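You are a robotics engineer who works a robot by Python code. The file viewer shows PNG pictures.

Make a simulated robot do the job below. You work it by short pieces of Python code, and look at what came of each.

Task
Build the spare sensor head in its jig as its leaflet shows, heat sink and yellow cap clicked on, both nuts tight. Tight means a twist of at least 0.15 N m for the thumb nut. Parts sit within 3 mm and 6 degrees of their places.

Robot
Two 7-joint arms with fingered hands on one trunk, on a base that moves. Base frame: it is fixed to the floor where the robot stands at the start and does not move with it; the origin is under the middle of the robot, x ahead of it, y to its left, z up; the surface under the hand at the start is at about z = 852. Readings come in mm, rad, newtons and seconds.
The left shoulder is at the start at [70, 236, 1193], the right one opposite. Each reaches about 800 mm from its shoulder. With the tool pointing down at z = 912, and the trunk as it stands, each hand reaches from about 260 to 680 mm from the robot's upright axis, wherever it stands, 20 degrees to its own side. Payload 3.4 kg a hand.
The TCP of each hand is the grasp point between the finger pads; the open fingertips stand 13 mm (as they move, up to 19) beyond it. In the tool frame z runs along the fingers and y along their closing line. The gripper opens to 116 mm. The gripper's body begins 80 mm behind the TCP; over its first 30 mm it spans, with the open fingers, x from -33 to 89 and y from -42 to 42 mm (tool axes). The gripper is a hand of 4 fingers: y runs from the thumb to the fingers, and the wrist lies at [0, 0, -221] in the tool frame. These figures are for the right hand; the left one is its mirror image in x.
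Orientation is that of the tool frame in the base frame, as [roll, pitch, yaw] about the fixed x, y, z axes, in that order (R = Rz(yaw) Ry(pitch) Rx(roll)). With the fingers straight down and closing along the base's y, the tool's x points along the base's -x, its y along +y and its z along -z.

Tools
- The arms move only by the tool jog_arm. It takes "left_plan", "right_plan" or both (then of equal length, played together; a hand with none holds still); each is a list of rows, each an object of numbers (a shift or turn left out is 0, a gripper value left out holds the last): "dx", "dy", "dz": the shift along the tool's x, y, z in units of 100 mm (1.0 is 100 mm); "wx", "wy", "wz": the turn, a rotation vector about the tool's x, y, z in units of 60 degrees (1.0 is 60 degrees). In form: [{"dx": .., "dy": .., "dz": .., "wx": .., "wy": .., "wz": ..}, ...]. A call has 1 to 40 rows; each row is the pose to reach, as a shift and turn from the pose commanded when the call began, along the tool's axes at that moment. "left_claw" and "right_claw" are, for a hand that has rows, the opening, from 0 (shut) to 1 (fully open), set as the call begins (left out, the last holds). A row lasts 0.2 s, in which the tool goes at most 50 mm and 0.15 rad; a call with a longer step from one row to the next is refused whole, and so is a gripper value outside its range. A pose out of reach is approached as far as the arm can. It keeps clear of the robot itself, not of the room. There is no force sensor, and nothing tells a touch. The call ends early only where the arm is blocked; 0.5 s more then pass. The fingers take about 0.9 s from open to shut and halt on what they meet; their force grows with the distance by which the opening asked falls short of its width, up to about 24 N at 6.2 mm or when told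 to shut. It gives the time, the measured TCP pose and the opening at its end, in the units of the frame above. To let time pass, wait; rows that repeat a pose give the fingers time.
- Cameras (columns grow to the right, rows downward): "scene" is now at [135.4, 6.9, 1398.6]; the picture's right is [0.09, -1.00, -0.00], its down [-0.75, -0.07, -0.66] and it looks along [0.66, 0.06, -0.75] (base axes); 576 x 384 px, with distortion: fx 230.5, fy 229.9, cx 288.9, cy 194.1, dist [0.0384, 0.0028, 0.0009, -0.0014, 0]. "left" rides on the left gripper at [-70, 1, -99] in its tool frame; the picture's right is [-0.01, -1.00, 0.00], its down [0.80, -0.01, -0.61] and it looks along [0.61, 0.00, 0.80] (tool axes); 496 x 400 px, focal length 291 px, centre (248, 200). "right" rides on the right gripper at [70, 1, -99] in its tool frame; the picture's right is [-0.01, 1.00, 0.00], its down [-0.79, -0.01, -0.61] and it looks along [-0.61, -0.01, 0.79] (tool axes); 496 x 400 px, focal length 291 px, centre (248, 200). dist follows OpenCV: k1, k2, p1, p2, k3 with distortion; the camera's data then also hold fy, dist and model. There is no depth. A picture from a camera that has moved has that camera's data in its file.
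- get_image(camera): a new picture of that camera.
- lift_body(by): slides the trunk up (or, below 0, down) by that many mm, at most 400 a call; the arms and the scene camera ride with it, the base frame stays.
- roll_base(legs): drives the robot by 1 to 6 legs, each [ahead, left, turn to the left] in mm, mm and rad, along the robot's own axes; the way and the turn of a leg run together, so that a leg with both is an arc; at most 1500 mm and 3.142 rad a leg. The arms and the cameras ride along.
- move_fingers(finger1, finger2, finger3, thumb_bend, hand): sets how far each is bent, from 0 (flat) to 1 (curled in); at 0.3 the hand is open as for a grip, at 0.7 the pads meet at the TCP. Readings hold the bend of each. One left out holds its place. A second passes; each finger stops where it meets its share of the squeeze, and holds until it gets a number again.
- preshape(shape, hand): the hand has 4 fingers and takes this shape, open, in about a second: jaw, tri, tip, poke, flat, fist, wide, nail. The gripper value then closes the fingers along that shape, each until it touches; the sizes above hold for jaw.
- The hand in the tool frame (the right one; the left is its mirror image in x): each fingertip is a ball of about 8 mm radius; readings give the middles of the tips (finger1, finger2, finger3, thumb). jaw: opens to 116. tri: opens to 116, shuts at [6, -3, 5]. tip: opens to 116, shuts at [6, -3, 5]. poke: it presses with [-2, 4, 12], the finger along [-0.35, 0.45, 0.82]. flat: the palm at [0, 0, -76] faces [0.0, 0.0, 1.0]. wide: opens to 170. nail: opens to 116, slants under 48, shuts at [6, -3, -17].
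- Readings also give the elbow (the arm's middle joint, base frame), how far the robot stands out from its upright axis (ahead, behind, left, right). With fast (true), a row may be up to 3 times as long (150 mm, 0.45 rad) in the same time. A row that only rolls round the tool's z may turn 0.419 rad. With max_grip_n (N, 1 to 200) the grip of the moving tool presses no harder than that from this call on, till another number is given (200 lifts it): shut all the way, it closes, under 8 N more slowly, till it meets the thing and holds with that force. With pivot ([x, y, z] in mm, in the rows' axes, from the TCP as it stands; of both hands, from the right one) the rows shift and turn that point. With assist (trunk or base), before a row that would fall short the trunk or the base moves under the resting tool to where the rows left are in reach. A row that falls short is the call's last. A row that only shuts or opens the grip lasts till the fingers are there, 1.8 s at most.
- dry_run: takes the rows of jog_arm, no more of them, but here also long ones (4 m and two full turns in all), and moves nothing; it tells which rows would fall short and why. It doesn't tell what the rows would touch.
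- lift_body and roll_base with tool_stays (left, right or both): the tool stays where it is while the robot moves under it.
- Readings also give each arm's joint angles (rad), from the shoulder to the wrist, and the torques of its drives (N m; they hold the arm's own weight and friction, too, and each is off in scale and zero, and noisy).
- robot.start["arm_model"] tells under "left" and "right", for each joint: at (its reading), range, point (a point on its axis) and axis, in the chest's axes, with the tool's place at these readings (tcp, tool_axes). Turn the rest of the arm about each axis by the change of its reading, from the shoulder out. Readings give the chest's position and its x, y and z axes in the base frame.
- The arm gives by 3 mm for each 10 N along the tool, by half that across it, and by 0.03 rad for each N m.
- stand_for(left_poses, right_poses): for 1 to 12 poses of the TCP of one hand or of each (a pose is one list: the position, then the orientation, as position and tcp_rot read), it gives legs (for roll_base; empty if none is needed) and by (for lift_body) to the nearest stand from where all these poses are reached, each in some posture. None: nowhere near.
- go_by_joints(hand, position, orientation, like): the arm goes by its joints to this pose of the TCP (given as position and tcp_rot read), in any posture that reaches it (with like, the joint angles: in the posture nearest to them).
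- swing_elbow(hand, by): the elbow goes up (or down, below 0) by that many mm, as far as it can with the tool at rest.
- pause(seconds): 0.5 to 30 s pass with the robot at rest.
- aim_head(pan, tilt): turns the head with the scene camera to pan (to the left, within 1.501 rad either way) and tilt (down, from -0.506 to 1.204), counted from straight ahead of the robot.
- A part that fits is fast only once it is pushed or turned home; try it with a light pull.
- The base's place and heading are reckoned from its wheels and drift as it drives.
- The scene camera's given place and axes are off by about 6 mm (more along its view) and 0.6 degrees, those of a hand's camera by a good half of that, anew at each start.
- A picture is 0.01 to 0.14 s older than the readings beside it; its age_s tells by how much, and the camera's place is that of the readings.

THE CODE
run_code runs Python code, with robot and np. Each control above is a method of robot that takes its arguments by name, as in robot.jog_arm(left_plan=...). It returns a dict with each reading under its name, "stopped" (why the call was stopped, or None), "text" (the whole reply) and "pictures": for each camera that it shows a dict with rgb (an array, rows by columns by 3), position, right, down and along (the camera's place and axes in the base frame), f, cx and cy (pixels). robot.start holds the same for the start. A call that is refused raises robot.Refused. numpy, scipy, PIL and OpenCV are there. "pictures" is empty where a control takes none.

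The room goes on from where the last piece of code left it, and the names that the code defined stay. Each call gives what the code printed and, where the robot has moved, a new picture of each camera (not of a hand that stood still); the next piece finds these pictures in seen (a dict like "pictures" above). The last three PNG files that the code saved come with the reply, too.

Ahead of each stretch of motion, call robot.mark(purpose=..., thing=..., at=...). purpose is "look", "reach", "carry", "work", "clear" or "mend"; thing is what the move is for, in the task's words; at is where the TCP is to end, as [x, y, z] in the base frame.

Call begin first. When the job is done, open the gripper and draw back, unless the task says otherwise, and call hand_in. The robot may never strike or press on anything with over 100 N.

Request:
begin()

```text
The code runs in /workdir/runs/start0.
time_s: 0.0
left_position: [399.6, 97.8, 1144.9]
left_tcp_rot: [-3.141, -0.003, -3.139]
left_grip_width: 116.0
left_shape: jaw
left_bend: [0.3, 0.3, 0.3, 0.3]
left_fingertips: [[-18.9, 66.3, 4.3], [18.5, 65.8, 5.0], [19.9, -66.5, 4.7], [-19.3, -66.6, 4.8]]
left_joint angles: [1.799, 0.595, -1.276, 1.845, -1.258, 1.916, -0.237]
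left_joint torques: [9.82, -0.99, 6.6, -0.96, -0.01, -0.06, -0.05]
left_elbow: [301.6, 364.2, 1254.4]
right_position: [364.3, -189.1, 1134.5]
right_tcp_rot: [3.139, 0.0, -3.141]
right_grip_width: 115.9
right_shape: jaw
right_bend: [0.3, 0.3, 0.3, 0.3]
right_fingertips: [[19.6, 65.6, 4.5], [-19.5, 66.4, 4.9], [-19.2, -66.0, 4.9], [18.8, -65.9, 5.0]]
right_joint angles: [-0.173, 2.525, 0.555, 2.098, -0.641, 1.293, 2.33]
right_joint torques: [6.33, 2.41, 3.22, -3.51, 0.09, 0.09, 0.0]
right_elbow: [133.0, -381.4, 1420.5]
trunk travel left (down, up): [-700.0, 240.0]
robot x, y, heading: [0.1, 1.8, -0.003]
stands out: [495.0, 263.0, 434.0, 456.0]
chest position: [2.1, -0.4, 1192.5]
chest axes: [[1.0, 0.0, -0.0023], [0.0, 1.0, 0.0002], [0.0023, -0.0002, 1.0]]
head pan, tilt: [0.087, 0.843]
at 0 s; pictures: scene, right, left
```

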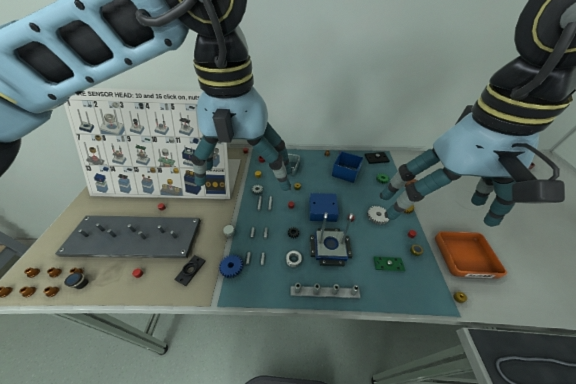

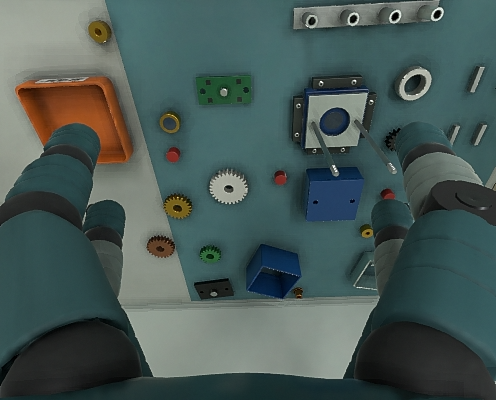

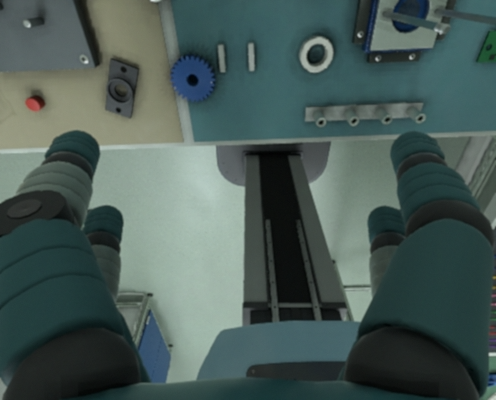

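```python
from PIL import Image
import cv2, os
print(os.getcwd())
print(robot.start.keys())
for k,v in robot.start.items():
    if k not in ('pictures','text'): print(k, v)
P=robot.start['pictures']
for k,p in P.items():
    print(k,{a:b for a,b in p.items() if a!='rgb'})
def up(p,name,box=None,s=3):
    im=Image.fromarray(p['rgb'] if isinstance(p,dict) else p)
    if box: im=im.crop(box)
    im=im.resize((int(im.width*s),int(im.height*s)),Image.LANCZOS)
    im.save(name)
up(P['scene'],'a.png',(50,80,250,210),6)
up(P['scene'],'b.png',(200,130,480,330),5)
up(P['right'],'c.png',None,3)
```

```text
/workdir/runs/start0
dict_keys(['stopped', 'text', 'time_s', 'left_position', 'left_tcp_rot', 'left_grip_width', 'left_shape', 'left_bend', 'left_fingertips', 'left_joint angles', 'left_joint torques', 'left_elbow', 'right_position', 'right_tcp_rot', 'right_grip_width', 'right_shape', 'right_bend', 'right_fingertips', 'right_joint angles', 'right_joint torques', 'right_elbow', 'trunk travel left (down, up)', 'robot x, y, heading', 'stands out', 'chest position', 'chest axes', 'head pan, tilt', 'pictures', 'arm_model'])
stopped None
time_s 0.0
left_position [399.6, 97.8, 1144.9]
left_tcp_rot [-3.141, -0.003, -3.139]
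left_grip_width 116.0
left_shape jaw
left_bend [0.3, 0.3, 0.3, 0.3]
left_fingertips [[-18.9, 66.3, 4.3], [18.5, 65.8, 5.0], [19.9, -66.5, 4.7], [-19.3, -66.6, 4.8]]
left_joint angles [1.799, 0.595, -1.276, 1.845, -1.258, 1.916, -0.237]
left_joint torques [9.82, -0.99, 6.6, -0.96, -0.01, -0.06, -0.05]
left_elbow [301.6, 364.2, 1254.4]
right_position [364.3, -189.1, 1134.5]
right_tcp_rot [3.139, 0.0, -3.141]
right_grip_width 115.9
right_shape jaw
right_bend [0.3, 0.3, 0.3, 0.3]
right_fingertips [[19.6, 65.6, 4.5], [-19.5, 66.4, 4.9], [-19.2, -66.0, 4.9], [18.8, -65.9, 5.0]]
right_joint angles [-0.173, 2.525, 0.555, 2.098, -0.641, 1.293, 2.33]
right_joint torques [6.33, 2.41, 3.22, -3.51, 0.09, 0.09, 0.0]
right_elbow [133.0, -381.4, 1420.5]
trunk travel left (down, up) [-700.0, 240.0]
robot x, y, heading [0.1, 1.8, -0.003]
stands out [495.0, 263.0, 434.0, 456.0]
chest position [2.1, -0.4, 1192.5]
chest axes [[1.0, 0.0, -0.0023], [0.0, 1.0, 0.0002], [0.0023, -0.0002, 1.0]]
head pan, tilt [0.087, 0.843]
arm_model {'left': {'at': [1.80013, 0.59603, -1.27653, 1.84516, -1.25821, 1.91567, -0.23754], 'range': [[-1.15192, 2.96706], [-0.40143, 2.56563], [-2.56563, 2.56563], [0.03491, 2.51327], [-2.86234, 2.86234], [-2.00713, 2.00713], [-3.00197, 3.00197]], 'point': [[67.2, 169.5, 0.2], [67.2, 236.4, 0.2], [133.3, 282.4, 15.8], [300.6, 367.2, 63.8], [347.9, 287.7, 105.1], [393.5, 99.0, 175.1], [393.7, 99.0, 120.1]], 'axis': [[0.0, -1.0, 0.0002], [-0.2296, 0.0002, 0.9733], [-0.8055, -0.5613, -0.1899], [0.3782, -0.2402, -0.894], [-0.221, 0.9144, -0.3392], [0.9717, 0.2362, 0.0035], [-0.0037, 0.0003, 1.0]], 'slides': [False, False, False, False, False, False, False], 'tcp': [394.3, 98.9, -46.3], 'tool_axes': [[-1.0, -0.0009, -0.0037], [-0.0009, 1.0, -0.0003], [0.0037, -0.0003, -1.0]]}, 'right':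 {'at': [-0.17331, 2.52497, 0.55484, 2.09841, -0.64071, 1.29399, 2.33001], 'range': [[-1.15192, 2.96706], [-0.40143, 2.56563], [-2.56563, 2.56563], [0.03491, 2.51327], [-2.86234, 2.86234], [-2.00713, 2.00713], [-3.00197, 3.00197]], 'point': [[67.2, -168.9, 0.3], [67.2, -235.8, 0.3], [78.6, -283.3, 66.3], [130.7, -381.6, 224.7], [214.8, -325.4, 220.6], [359.0, -188.7, 164.7], [359.2, -188.6, 109.7]], 'axis': [[0.0, -1.0, 0.0002], [-0.9854, 0.0, 0.1701], [0.1388, -0.5782, 0.804], [-0.4355, 0.6935, 0.5739], [0.6986, 0.6625, -0.2704], [-0.6885, 0.7252, -0.0019], [0.0035, 0.0007, -1.0]], 'slides': [False, False, False, False, False, False, False], 'tcp': [359.8, -188.5, -56.7], 'tool_axes': [[-1.0, -0.0003, -0.0035], [-0.0003, 1.0, 0.0007], [0.0035, 0.0007, -1.0]]}}
scene {'position': array([ 135.4,    6.9, 1398.6]), 'right': array([ 8.760e-02, -9.962e-01, -4.000e-04]), 'down': array([-0.7454, -0.0652, -0.6634]), 'along': array([ 0.6608,  0.0584, -0.7483]), 'f': 230.5, 'cx': 288.9, 'cy': 194.1, 'fy': 229.9, 'dist': array([ 0.0384,  0.0028,  0.0009, -0.0014,  0.    ]), 'model': 'radial', 'age_s': 0.08}
right {'position': array([ 295.5, -189.1, 1232.5]), 'right': array([8.6e-03, 1.0e+00, 8.0e-04]), 'down': array([ 0.7956, -0.0074,  0.6058]), 'along': array([ 0.6057, -0.0046, -0.7957]), 'f': 290.9, 'cx': 248.0, 'cy': 200.0, 'age_s': 0.075}
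left {'position': array([ 469.5,   99.1, 1243.8]), 'right': array([ 8.8e-03, -1.0e+00,  2.0e-04]), 'down': array([-0.7948, -0.0068,  0.6068]), 'along': array([-0.6068, -0.0054, -0.7948]), 'f': 290.9, 'cx': 248.0, 'cy': 200.0, 'age_s': 0.084}
at 0 s; pictures: a.png, b.png, c.png
```

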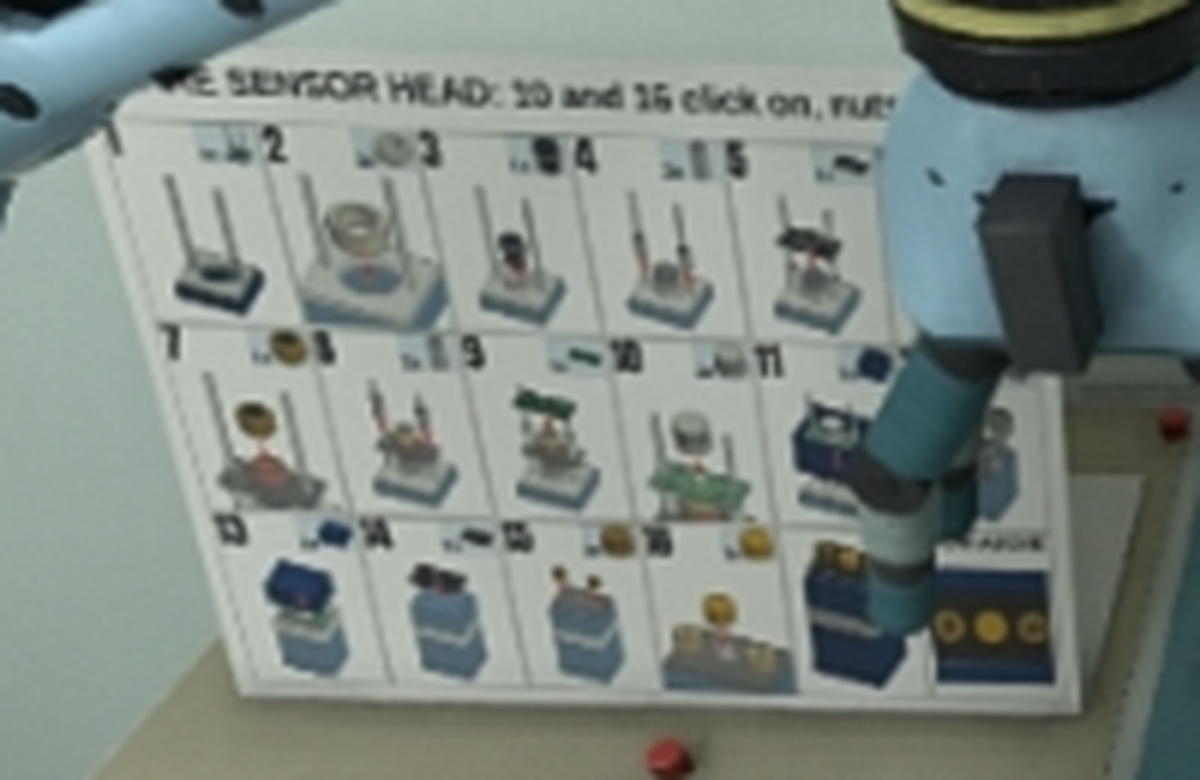

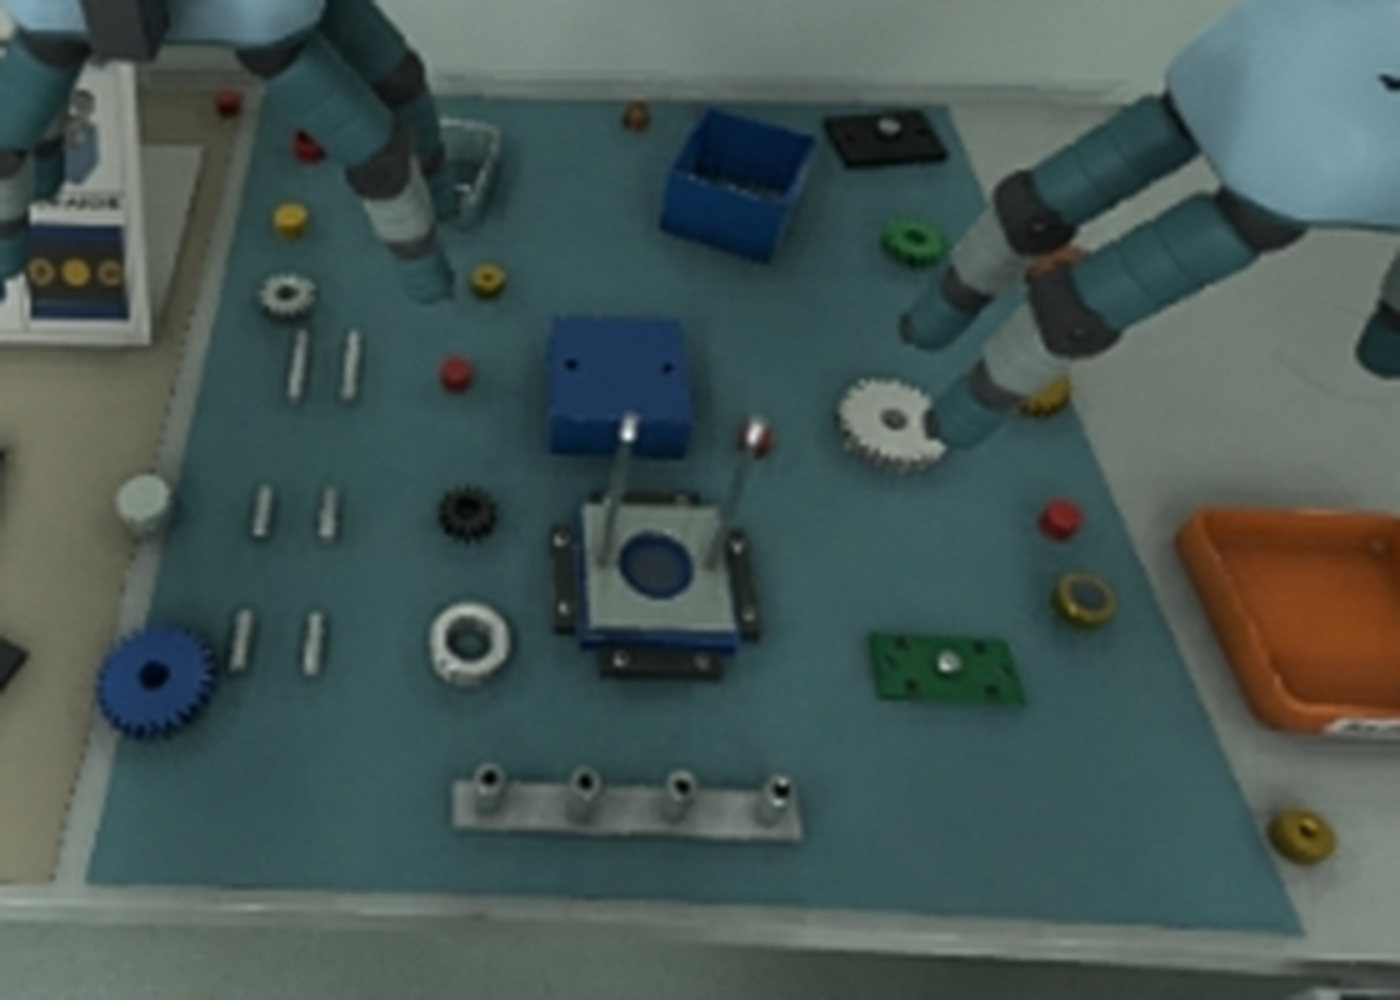

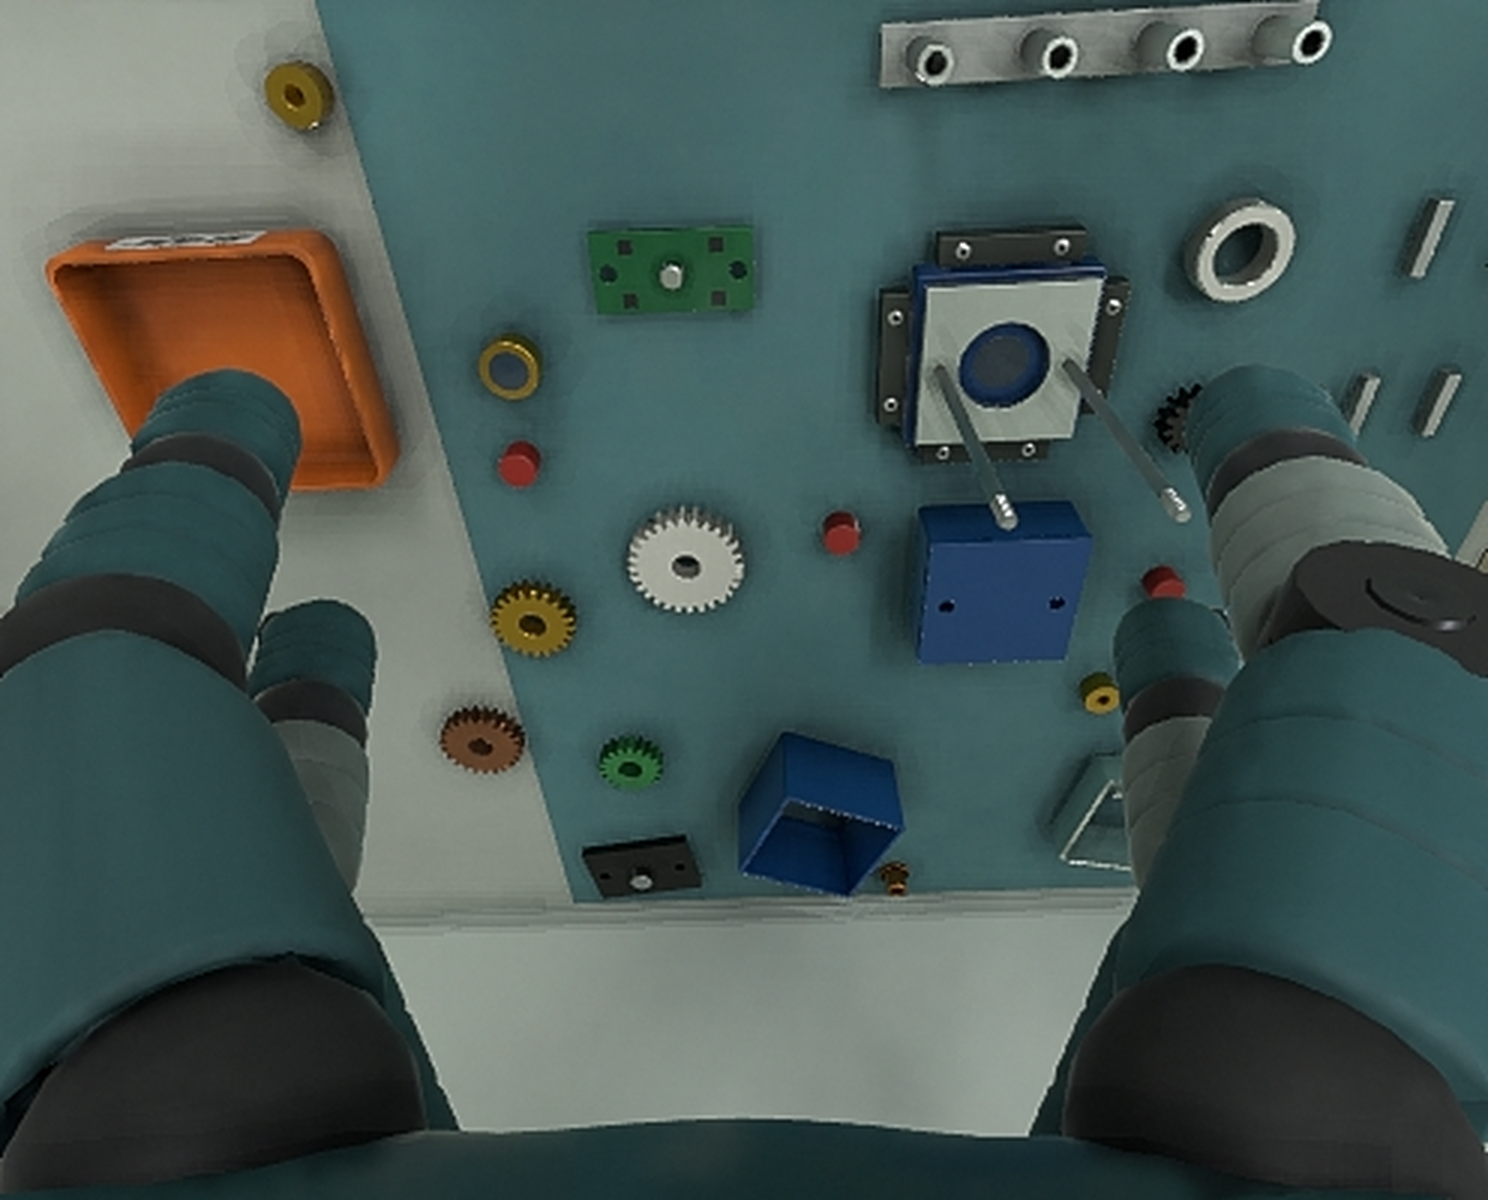

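```python
from scipy.spatial.transform import Rotation as Rot, Slerp
np.set_printoptions(precision=1,suppress=True,linewidth=200)
def Kof(p): return np.array([[p['f'],0,p['cx']],[0,p.get('fy',p['f']),p['cy']],[0,0,1.]])
def Rc(p): return np.array([p['right'],p['down'],p['along']]).T
def ray(p,uv):
    d=p.get('dist',None)
    n=cv2.undistortPoints(np.array([[uv]],float),Kof(p),None if d is None else np.array(d,float))[0,0]
    v=Rc(p)@np.array([n[0],n[1],1.]); return v/np.linalg.norm(v)
def bp(p,uv,z=852):
    v=ray(p,uv); o=np.array(p['position']); return o+v*(z-o[2])/v[2]
def proj(p,X):
    X=np.atleast_2d(np.array(X,float)); c=(X-np.array(p['position']))@Rc(p)
    d=p.get('dist',None)
    uv,_=cv2.projectPoints(c,np.zeros(3),np.zeros(3),Kof(p),None if d is None else np.array(d,float))
    return uv[:,0,:].squeeze()
def tri(obs):
    A=np.zeros((3,3));b=np.zeros(3)
    for p,uv in obs:
        v=ray(p,uv);M=np.eye(3)-np.outer(v,v);A+=M;b+=M@np.array(p['position'])
    X=np.linalg.solve(A,b)
    return X,[np.round(proj(p,X)-np.array(uv),1) for p,uv in obs]
S=P['scene'];R0=P['right'];L0=P['left']
def sb(x,y): return (200+x/5-.5,130+y/5-.5)
def sa(x,y): return (50+x/6-.5,80+y/6-.5)
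def rc(x,y): return (x/3-.5,y/3-.5)
print('leaflet bottom',bp(S,sa(243,697)),bp(S,sa(1080,712)))
for n,a,b in [('rodR top',(756,428),(1007,517)),('rodL top',(629,425),(1180,511)),('rodR bot',(712,563),(940,370)),('rodL bot',(605,562),(1068,365)),
  ('ring',(469,640),(1243,252)),('pcb',(947,660),(672,277)),('lens',(1087,595),(510,372)),('nut R',(1305,830),(294,96)),('nut2',(488,277),(1103,699)),('whitegear',(895,418),(686,567)),
  ('sp1',(781,790),(935,65)),('sp2',(682,786),(1058,58)),('sp3',(585,781),(1185,50)),('sp4',(490,777),(1312,43)),('lid hole R',(667,368),(946,606)),('lid hole L',(572,364),(1057,603)),('blk plate knob',(890,126),(642,881)),('matcorner',(947,104),(574,901))]:
    print(n,*tri([(S,sb(*a)),(R0,rc(*b))]))
for n,uv in [('heatsink',(229,230)),('dark plate',(190,270)),('yellow cap',(258,174)),('black',(293,233)),('frame',(288,163)),('black knob',(76,280))]:
    print(n,bp(S,uv,857))
```

```text
leaflet bottom [559.2 654.7 852. ] [585.1 232.1 852. ]
rodR top [ 450.7 -102.9  984. ] [array([0. , 0.2]), array([0.1, 0.5])]
rodL top [447.5 -46.7 985. ] [array([-0. , -0.1]), array([-0. , -0.2])]
rodR bot [ 449.4 -103.9  866. ] [array([0.2, 0.7]), array([0.4, 1.3])]
rodL bot [446.7 -48.3 865.2] [array([0.1, 0.3]), array([0.1, 0.4])]
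ring [403.   19.2 852.9] [array([0.1, 0.3]), array([0.1, 0.5])]
pcb [ 412.7 -219.8  852.8] [array([0.7, 1. ]), array([1.1, 1.8])]
lens [ 451.  -293.6  861.6] [array([0.8, 0.9]), array([1.3, 1.7])]
nut R [ 341.6 -350.8  868.7] [array([1.6, 0.8]), array([2.7, 1.7])]
nut2 [668.   26.5 844.4] [array([0., 0.]), array([0., 0.])]
whitegear [ 570.9 -223.1  843. ] [array([0.2, 0.8]), array([0.3, 1.4])]
sp1 [ 331.9 -123.2  880.3] [array([0.2, 0.3]), array([0.3, 0.7])]
sp2 [330.4 -80.5 878.1] [array([0.2, 0.3]), array([0.3, 0.7])]
sp3 [328.2 -37.6 879.1] [array([0.1, 0.3]), array([0.2, 0.6])]
sp4 [326.2   4.5 880.1] [array([0. , 0.2]), array([0.1, 0.3])]
lid hole R [578.6 -85.1 867.6] [array([0. , 0.4]), array([0.1, 0.7])]
lid hole L [573.9 -28.6 871.4] [array([0. , 0.3]), array([0.1, 0.5])]
blk plate knob [ 875.6 -273.8  826.3] [array([ 0., -0.]), array([-0. , -0.1])]
matcorner [ 950.4 -341.2  793.8] [array([-0. ,  0.1]), array([-0.1,  0.1])]
heatsink [467.7 201.5 857. ]
dark plate [349.4 264.6 857. ]
yellow cap [695.7 161.8 857. ]
black [473.1  25.6 857. ]
frame [761.4  65.4 857. ]
black knob [309.1 511.4 857. ]
at 0 s; pictures: none, as the robot has not moved
```

```python
A_=bp(S,sa(243,697));B_=bp(S,sa(1080,712));e=(B_-A_)/np.linalg.norm(B_-A_)
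def onplane(p,uv,X0,n):
    v=ray(p,uv);o=np.array(p['position']);return o+v*((X0-o)@n)/(v@n)
TL=onplane(S,sa(88,115),A_,e);print('left edge point',TL, np.degrees(np.arctan2(np.linalg.norm((TL-A_)[:2]),(TL-A_)[2])))
upv=(TL-A_)/np.linalg.norm(TL-A_);nrm=np.cross(e,upv);print(e,upv,nrm)
for uv in [(330,45),(880,70),(600,430),(1040,350)]: print(uv,onplane(S,sa(*uv),A_,nrm))
LEAF=(A_,e,upv,nrm)

last=dict(robot.start)
def rpy2R(r): return Rot.from_euler('xyz',r).as_matrix()
def meas(h,r=None):
    r=r or last
    return np.array(r[h+'_position'],float),rpy2R(r[h+'_tcp_rot'])
CMD={h:meas(h) for h in ('left','right')}
def mkR(z,y):
    z=np.array(z,float);z/=np.linalg.norm(z);y=np.array(y,float);y=y-z*(y@z);y/=np.linalg.norm(y)
    return np.array([np.cross(y,z),y,z]).T
def Rz(a): return Rot.from_euler('z',a,degrees=True).as_matrix()
def Ry(a): return Rot.from_euler('y',a,degrees=True).as_matrix()
def Rx(a): return Rot.from_euler('x',a,degrees=True).as_matrix()
DOWN=mkR([0,0,-1],[0,1,0])
def ang(Ra,Rb): return np.linalg.norm(Rot.from_matrix(Ra.T@Rb).as_rotvec())
def seg(p0,R0,p1,R1,step=45,rstep=0.14,n=None):
    n=n or max(1,int(np.ceil(max(np.linalg.norm(p1-p0)/step,ang(R0,R1)/rstep)-1e-9)))
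    rv=Rot.from_matrix(R0.T@R1).as_rotvec()
    return [(p0+(p1-p0)*i/n,R0@Rot.from_rotvec(rv*i/n).as_matrix()) for i in range(1,n+1)]
def path(h,wps,start=None):
    p,R=start or CMD[h];out=[]
    for w in wps:
        p1=np.array(w[0],float) if w[0] is not None else p;R1=w[1] if len(w)>1 and w[1] is not None else R
        out+=seg(p,R,p1,R1,*(w[2:]));p,R=p1,R1
    return out
def rows(h,poses):
    p0,R0=CMD[h];o=[]
    for p,R in poses:
        d=R0.T@(p-p0)/100;w=Rot.from_matrix(R0.T@R).as_rotvec()/(np.pi/3)
        o.append(dict(zip(('dx','dy','dz','wx','wy','wz'),[round(float(x),5) for x in (*d,*w)])))
    return o
def dry(h,poses):
    r=robot.dry_run(**{h+'_plan':rows(h,poses)});return r['text']
Rlook=Ry(-98)@DOWN
print(Rlook)
camL=np.array([-70,1,-99.])
print(dry('left',path('left',[(np.array([440,520,1075])-Rlook@camL,Rlook)])))
```

```text
left edge point [ 703.3  663.5 1085.1] 31.75613162612462
[ 0.1 -1.   0. ] [0.5 0.  0.9] [-0.8 -0.1  0.5]
(330, 45) [ 727.3  553.  1112.9]
(880, 70) [ 740.5  312.1 1110.4]
(600, 430) [645.  459.5 971. ]
(1040, 350) [ 680.6  245.7 1007.3]
[[ 0.1  0.   1. ]
 [ 0.   1.   0. ]
 [-1.   0.   0.1]]
left hand would fall short: row 12, 13 (row 12: joint 3, 5 at its end (1 is at the shoulder); short by 36.0 mm and 0.14 rad; another posture of the arm reaches the last pose; with assist the robot looks for a place from which the rows are in reach)
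left fingertips at the last pose, as now bent (base frame): [[550.0, 586.0, 1040.0], [555.0, 586.0, 1003.0], [555.0, 454.0, 1003.0], [550.0, 454.0, 1040.0]]
at 0 s; pictures: scene
```

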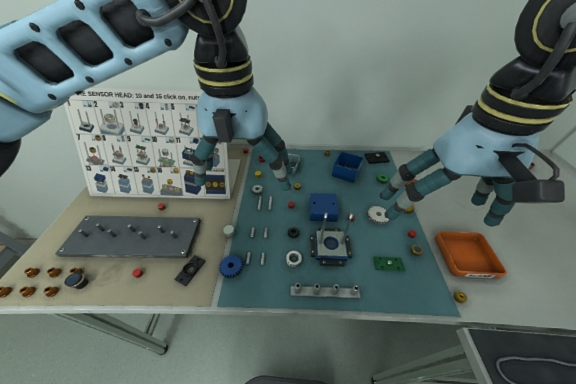

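```python
from scipy.optimize import least_squares, minimize
AM=robot.start['arm_model']
def rodm(a,t):
    K=np.array([[0,-a[2],a[1]],[a[2],0,-a[0]],[-a[1],a[0],0]]);return np.eye(3)+np.sin(t)*K+(1-np.cos(t))*K@K
def fk(h,q,r=None,full=False):
    r=r or last;m=AM[h];R=np.eye(3);t=np.zeros(3);pts=[];axs=[]
    for i in range(7):
        a=np.array(m['axis'][i]);a=a/np.linalg.norm(a);c=np.array(m['point'][i])
        pts.append(R@c+t);axs.append(R@a)
        Ri=rodm(a,q[i]-m['at'][i]);t=t+R@(c-Ri@c);R=R@Ri
    C=np.array(r['chest axes']).T;c0=np.array(r['chest position'])
    p=C@(R@np.array(m['tcp'])+t)+c0;Rt=C@R@np.array(m['tool_axes']).T
    if full: return p,Rt,np.array(pts)@C.T+c0,np.array(axs)@C.T
    return p,Rt
def ik(h,p,R,q0,r=None,it=60,center=0.0):
    q=np.array(q0,float);rg=np.array(AM[h]['range']);mid=rg.mean(1);hw=(rg[:,1]-rg[:,0])/2
    for k in range(it):
        pc,Rc_,pts,axs=fk(h,q,r,True)
        er=np.r_[(p-pc)/300,Rot.from_matrix(R@Rc_.T).as_rotvec()]
        J=np.vstack([np.cross(axs,pc-pts).T/300,axs.T])
        u=(q-mid)/hw;W=np.diag(1/(1+20*np.abs(u)**12))
        Jp=W@J.T@np.linalg.inv(J@W@J.T+1e-4*np.eye(6))
        dq=Jp@er+(np.eye(7)-Jp@J)@(-center*u**5)*(k<it-10)
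        n=np.abs(dq).max()
        q=np.clip(q+dq*min(1,0.2/max(n,1e-9)),rg[:,0]+.02,rg[:,1]-.02)
        if np.linalg.norm(er)<1e-4 and center==0: break
    pc,Rc_=fk(h,q,r)
    return q,np.linalg.norm(p-pc),ang(R,Rc_)
def track(h,poses,q=None,r=None,center=0.05):
    q=np.array(last[h+'_joint angles']) if q is None else q;worst=0
    for p,R in poses:
        q,ep,ea=ik(h,p,R,q,r,it=20,center=center);worst=max(worst,ep+300*ea)
    return q,worst
for h in ('left','right'): print(fk(h,last[h+'_joint angles']),meas(h)[0])
np.set_printoptions(precision=2)
cen=np.array([655,450,985.])
for name,Rl in [('pitch85',Ry(-85)@DOWN),('pitch75',Ry(-75)@DOWN),('yaw+180',Ry(-15)@Rz(179)@DOWN),('yaw-180',Ry(-15)@Rz(-179)@DOWN),('yaw+90',Ry(-50)@Rx(-37)@Rz(90)@DOWN),('yaw-90',Ry(-50)@Rx(37)@Rz(-90)@DOWN)]:
    al=Rl@np.array([.61,0,.79]);cp=cen-al*230
    tp=cp-Rl@camL
    wp=[(tp,Rl)]
    if 'yaw' in name and '180' in name: wp=[((tp+CMD['left'][0])/2,Rz(90 if '+' in name else -90)@DOWN),(tp,Rl)]
    ps=path('left',wp);print(name,al,tp,len(ps),track('left',ps));print('   ',dry('left',ps).split('\n')[0])
```

```text
(array([ 396.1,   98.2, 1145.1]), array([[-1., -0.,  0.],
       [-0.,  1., -0.],
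       [-0., -0., -1.]])) [ 399.6   97.8 1144.9]
(array([ 362.1, -188.7, 1135.2]), array([[-1., -0.,  0.],
       [-0.,  1.,  0.],
       [-0.,  0., -1.]])) [ 364.3 -189.1 1134.5]
pitch85 [ 0.73  0.   -0.68] [ 578.74  449.   1062.24] 11 (array([ 2.71,  2.08, -2.55,  1.98, -2.84,  0.25, -0.72]), np.float64(184.77277231810112))
    left hand would fall short: row 11 (row 11: joint 3, 5 at its end (1 is at the shoulder); short by 36.0 mm and 0.14 rad; another posture of the arm reaches the last pose; with assist the robot looks for a place from which the rows are in reach)
pitch75 [ 0.61  0.   -0.79] [ 593.31  449.   1074.31] 10 (array([ 2.02,  1.62, -2.2 ,  1.91, -2.84,  0.31, -0.31]), np.float64(3.137674889258942))
    every row is in reach
yaw+180 [ 0.79 -0.01 -0.61] [ 565.72  452.23 1046.69] 24 (array([ 1.82,  1.14, -1.7 ,  1.3 , -1.54,  1.43,  1.72]), np.float64(1.4322876330219362e-12))
    every row is in reach
yaw-180 [ 0.79  0.01 -0.61] [ 565.68  449.77 1046.69] 24 (array([ 1.77,  1.15, -1.64,  1.33, -1.57,  1.44, -2.98]), np.float64(461.7041586755401))
    left hand would fall short: row 16, 17, 18, 19, 20, 21, 22, 23, 24 (row 16: joint 7 at its end (1 is at the shoulder); short by 10.0 mm and 0.07 rad; another posture of the arm reaches the last pose; with assist the robot looks for a place from which the rows are in reach)
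yaw+90 [ 0.2  -0.96 -0.17] [ 637.46  555.91 1001.03] 12 (array([ 1.36,  0.93, -1.31,  0.25, -0.66,  1.41, -1.14]), np.float64(55.23025940742387))
    left hand would fall short: row 11, 12 (row 11: the arm is stretched; short by 24.0 mm and 0.07 rad; no clear posture reaches the last pose from here; it does with the base 71.0 mm ahead and 71.0 to the left; it does with the tool turned by [0.332, 0.0, 0.401] rad about the base axes; with assist the robot looks for a place from which the rows are in reach)
yaw-90 [ 0.2   0.96 -0.17] [636.17 344.09 999.49] 12 (array([ 1.8 ,  0.72, -2.13,  1.62, -2.46,  1.39, -1.67]), np.float64(1.4825049157819867e-12))
    every row is in reach
at 0 s; pictures: scene
```

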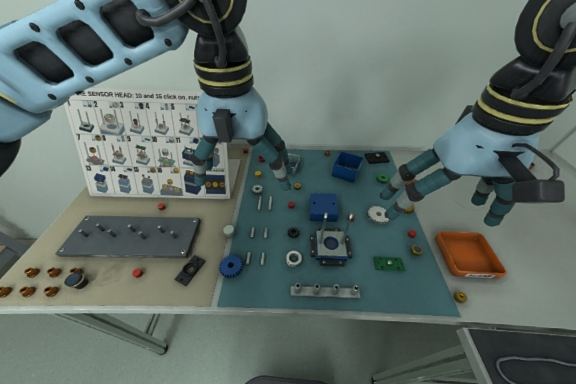

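```python
PICS={}
def compose(h,row):
    p0,R0=CMD[h]
    return p0+R0@np.array([row['dx'],row['dy'],row['dz']])*100,R0@Rot.from_rotvec(np.array([row['wx'],row['wy'],row['wz']])*np.pi/3).as_matrix()
def report(h,r):
    p,R=meas(h,r);pc,Rc_=CMD[h]
    print(f"t={r['time_s']} {h} pos {p} d_cmd {p-pc} rot err(deg) {np.degrees(Rot.from_matrix(R@Rc_.T).as_rotvec())} w={r[h+'_grip_width']} stopped={r['stopped']}")
def run(h,poses,claw=None,quiet=False,**kw):
    global last
    assert len(poses)<=40,len(poses)
    a={h+'_plan':rows(h,poses)}
    if claw is not None: a[h+'_claw']=float(claw)
    r=robot.jog_arm(**a,**kw);last=r
    CMD[h]=(np.array(poses[-1][0],float),poses[-1][1])
    if not quiet or r['stopped']: report(h,r)
    if r['stopped']:
        print(r['text']);CMD[h]=meas(h,r)
    return r
def snap(cam,n=1):
    ps=[robot.get_image(camera=cam)['pictures'][cam] for i in range(n)]
    p=dict(ps[-1])
    if n>1: p['rgb']=np.clip(np.mean([q['rgb'].astype(float) for q in ps],0)+.5,0,255).astype(np.uint8)
    return p
Rl=Ry(-17)@Rz(176.5+7)@DOWN
Rl=Rz(3.5)@Ry(-17)@Rz(180)@DOWN
al=Rl@np.array([.607,0,.795])
tgt=A_+e*315+upv*160
tp=tgt-al*215-Rl@camL
print(tp, 'clear', (tp-A_)@nrm)
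ps=path('left',[((tp+CMD['left'][0])/2+[-20,0,20],Rz(92)@Ry(0)@DOWN,45,0.145),(tp,Rl,45,0.145)])
print(len(ps),dry('left',ps))
robot.mark(purpose='look',thing='leaflet',at=tp.tolist())
r=run('left',ps)
print(r['text'])
PICS['leaf1']=snap('left',6)
up(np.ascontiguousarray(PICS['leaf1']['rgb'][::-1,::-1]),'a.png',None,3)
```

```text
[ 583.76  341.63 1039.14] clear 93.96988284786192
24 left hand would fall short: row 24 (row 24: joint 7 at its end (1 is at the shoulder); short by 3.0 mm and 1.117 rad; another posture of the arm reaches the last pose; with assist the robot looks for a place from which the rows are in reach)
left fingertips at the last pose, as now bent (base frame): [[571.0, 275.0, 1030.0], [607.0, 278.0, 1041.0], [599.0, 409.0, 1041.0], [563.0, 407.0, 1030.0]]
t=6.2 left pos [ 583.8  341.  1038.9] d_cmd [ 0.04 -0.63 -0.24] rot err(deg) [ 0.04 -0.07 -0.28] w=116.0 stopped=None
time_s: 6.2
left_position: [583.8, 341.0, 1038.9]
left_tcp_rot: [-3.141, -0.298, 0.056]
left_grip_width: 116.0
left_shape: jaw
left_bend: [0.3, 0.3, 0.3, 0.3]
left_fingertips: [[-18.9, 66.3, 4.3], [18.5, 65.8, 5.0], [19.9, -66.5, 4.7], [-19.3, -66.6, 4.8]]
left_joint angles: [1.766, 1.019, -1.658, 1.506, -1.628, 1.401, 2.122]
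left_joint torques: [11.0, -1.5, 7.32, 0.11, -0.17, -0.18, 0.02]
left_elbow: [235.2, 454.7, 1225.7]
right_position: [364.5, -188.0, 1134.8]
right_tcp_rot: [3.141, 0.0, -3.141]
right_grip_width: 115.9
right_shape: jaw
right_bend: [0.3, 0.3, 0.3, 0.3]
right_fingertips: [[19.6, 65.6, 4.5], [-19.5, 66.4, 4.9], [-19.2, -66.0, 4.9], [18.8, -65.9, 5.0]]
right_joint angles: [-0.173, 2.524, 0.555, 2.1, -0.641, 1.293, 2.33]
right_joint torques: [6.17, 2.42, 3.3, -3.52, 0.08, 0.08, 0.01]
right_elbow: [133.0, -381.4, 1420.5]
left joints allow a turn about the tool's z of: [5.061, -0.873]
trunk travel left (down, up): [-700.0, 240.0]
robot x, y, heading: [0.1, 1.8, -0.003]
stands out: [616.0, 263.0, 518.0, 455.0]
chest position: [3.2, 0.7, 1194.1]
chest axes: [[1.0, 0.0, -0.0024], [0.0, 1.0, -0.0005], [0.0024, 0.0005, 1.0]]
head pan, tilt: [0.087, 0.843]
at 6 s; pictures: scene, left, a.png
```

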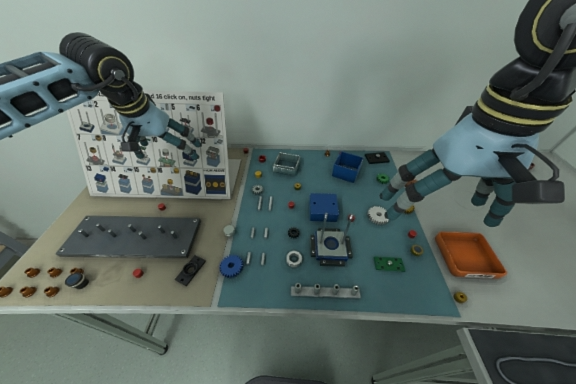

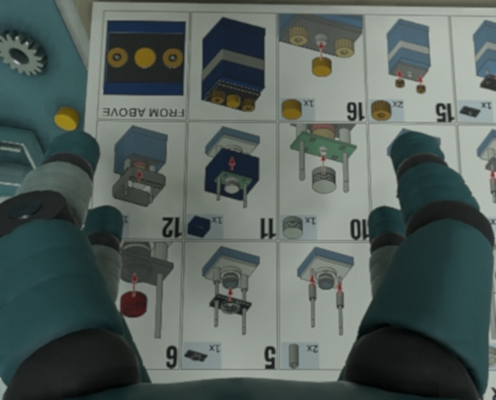

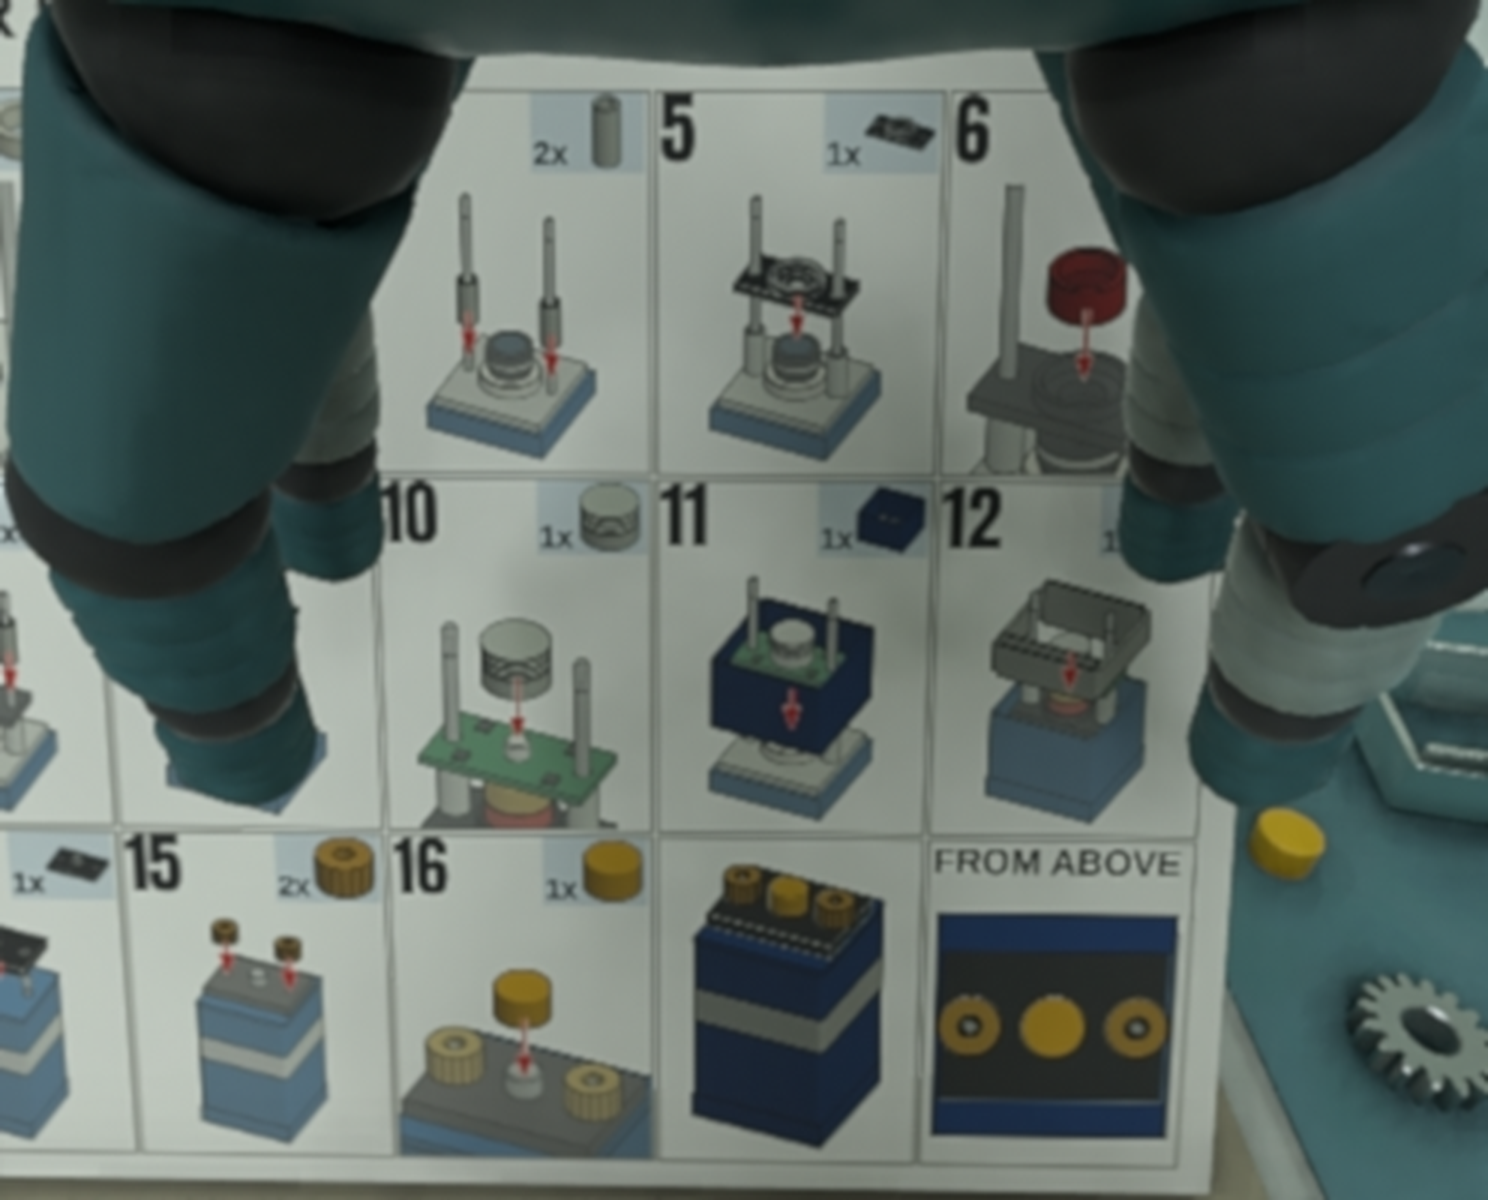

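```python
def go(h,wps,claw=None,check=True,**kw):
    ps=path(h,wps)
    if check:
        t=dry(h,ps)
        if 'every row is in reach' not in t:
            print('NOT RUN:',t);raise RuntimeError('unreachable')
    return run(h,ps,claw,**kw)
tp=CMD['left'][0]-e*205
robot.mark(purpose='look',thing='leaflet',at=tp.tolist())
r=go('left',[(tp,None)])
PICS['leaf2']=snap('left',6)
up(np.ascontiguousarray(PICS['leaf2']['rgb'][::-1,::-1]),'a.png',None,3)
PICS['s1']=snap('scene',8)
up(PICS['s1'],'b.png',(200,130,480,330),5)
```

```text
t=7.7 left pos [ 572.   548.6 1040.7] d_cmd [0.79 2.35 1.56] rot err(deg) [-0.26  0.08 -0.37] w=116.0 stopped=None
at 8 s; pictures: scene, left, a.png, b.png
```

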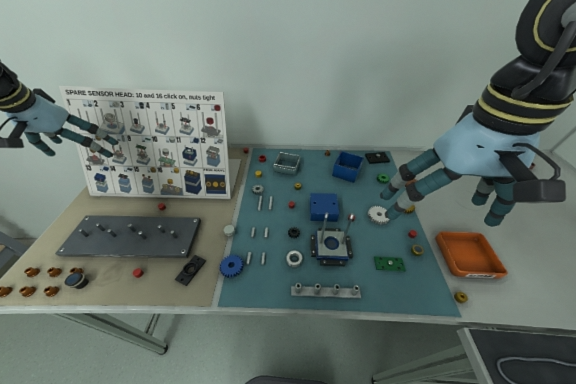

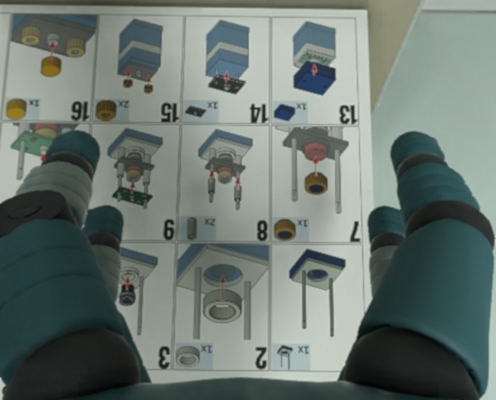

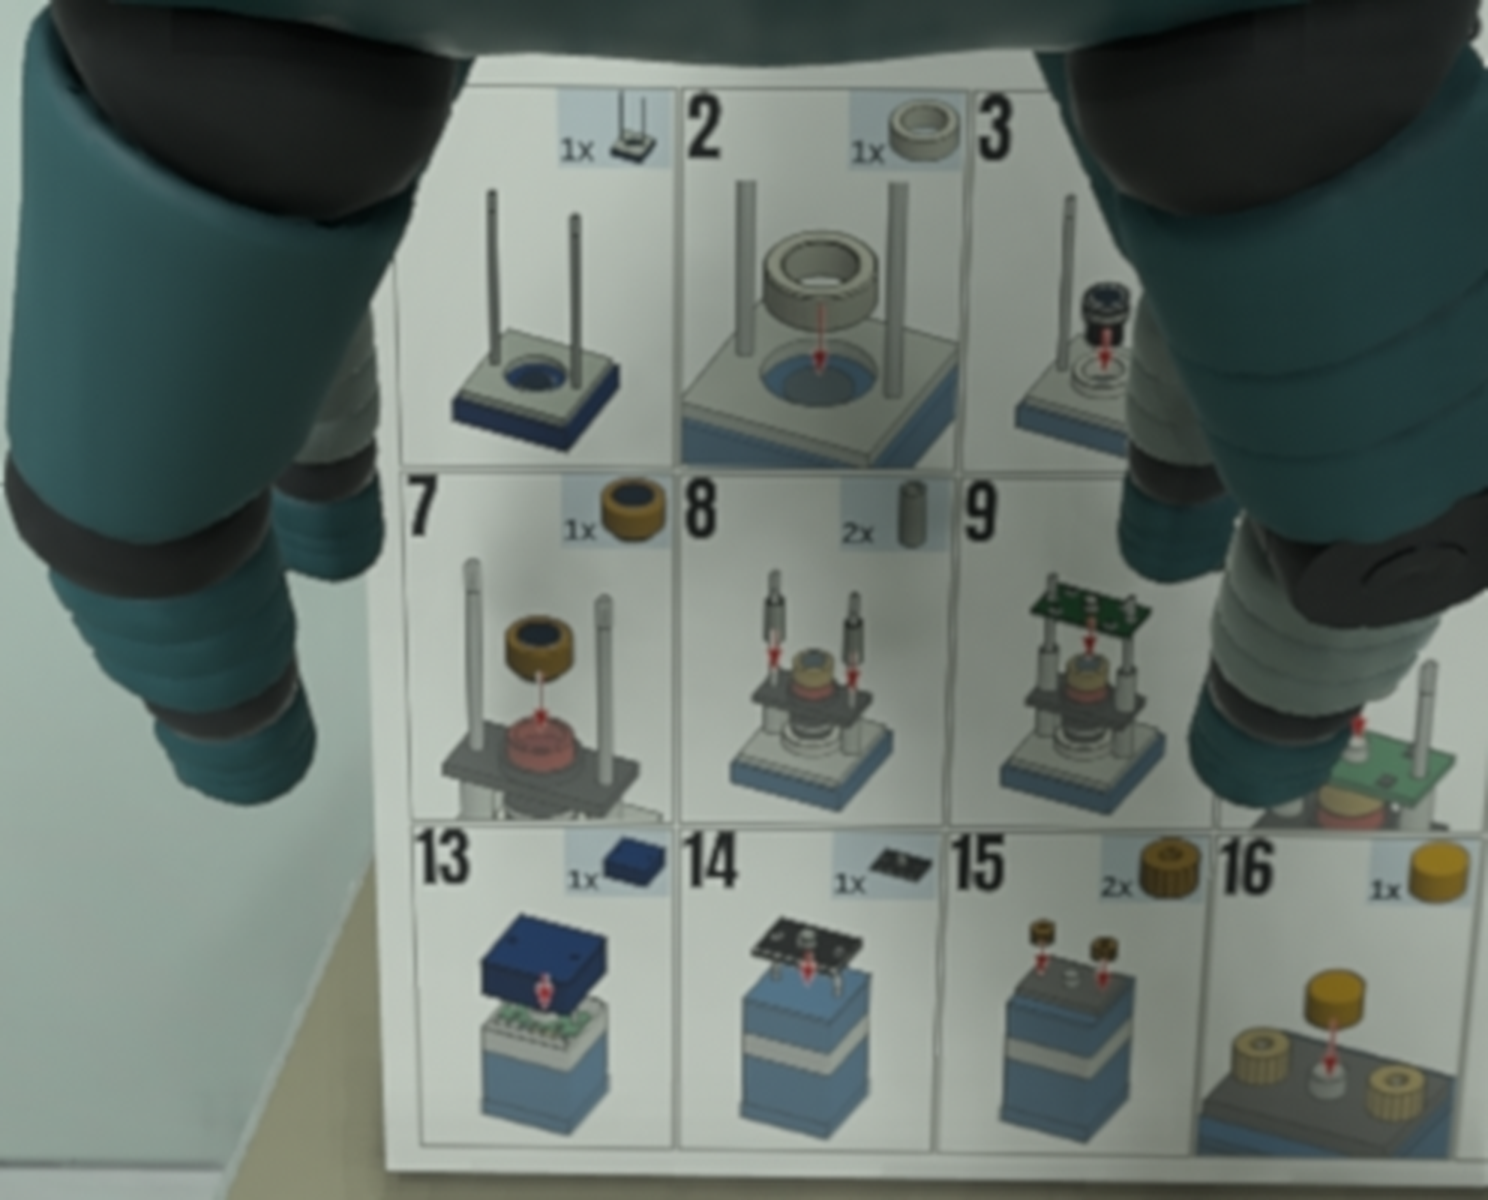

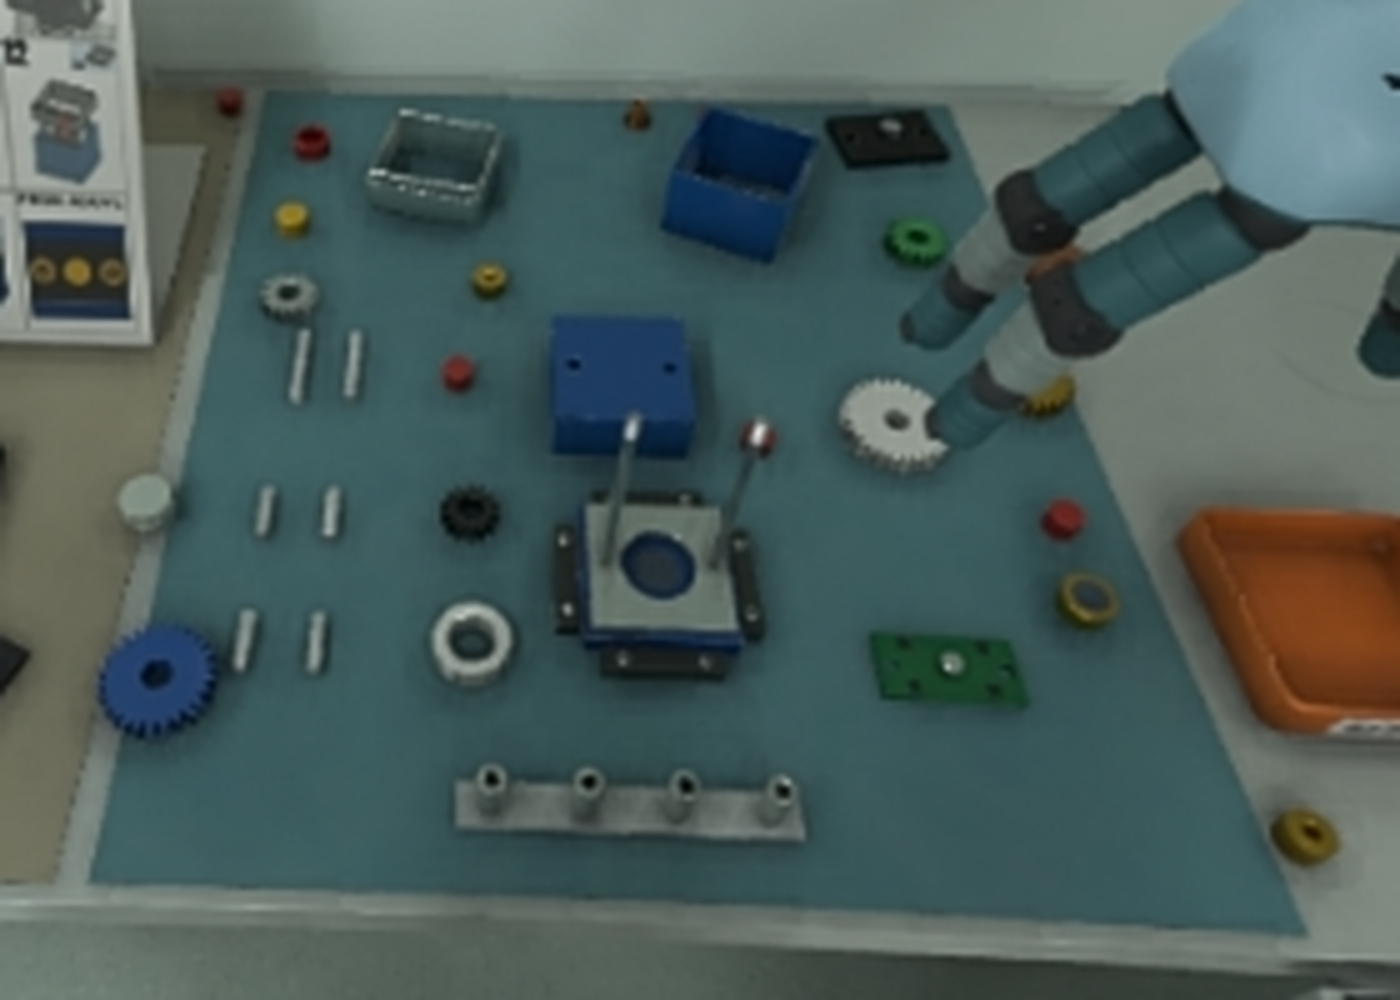

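```python
def sharpen(a,s=1.3,k=1.2):
    a=a.astype(np.float32);return np.clip(a+k*(a-cv2.GaussianBlur(a,(0,0),s)),0,255).astype(np.uint8)
def gam(a,g=0.6): return (255*(a/255.)**g).astype(np.uint8)
l1=np.ascontiguousarray(PICS['leaf1']['rgb'][::-1,::-1]);l2=np.ascontiguousarray(PICS['leaf2']['rgb'][::-1,::-1])
a=np.hstack([l2[25:160,225:385],l1[25:160,130:385]])
up(gam(sharpen(a),.7),'a.png',None,4)
up(gam(PICS['s1']['rgb'],.8),'b.png',(0,190,250,320),6)
up(gam(sharpen(np.hstack([l1[85:160,140:200],l1[60:160,240:300][25:],l1[75:150,318:378],l2[85:160,335:395]])),.6),'c.png',None,7)
```

```text
at 8 s; pictures: a.png, b.png, c.png
```

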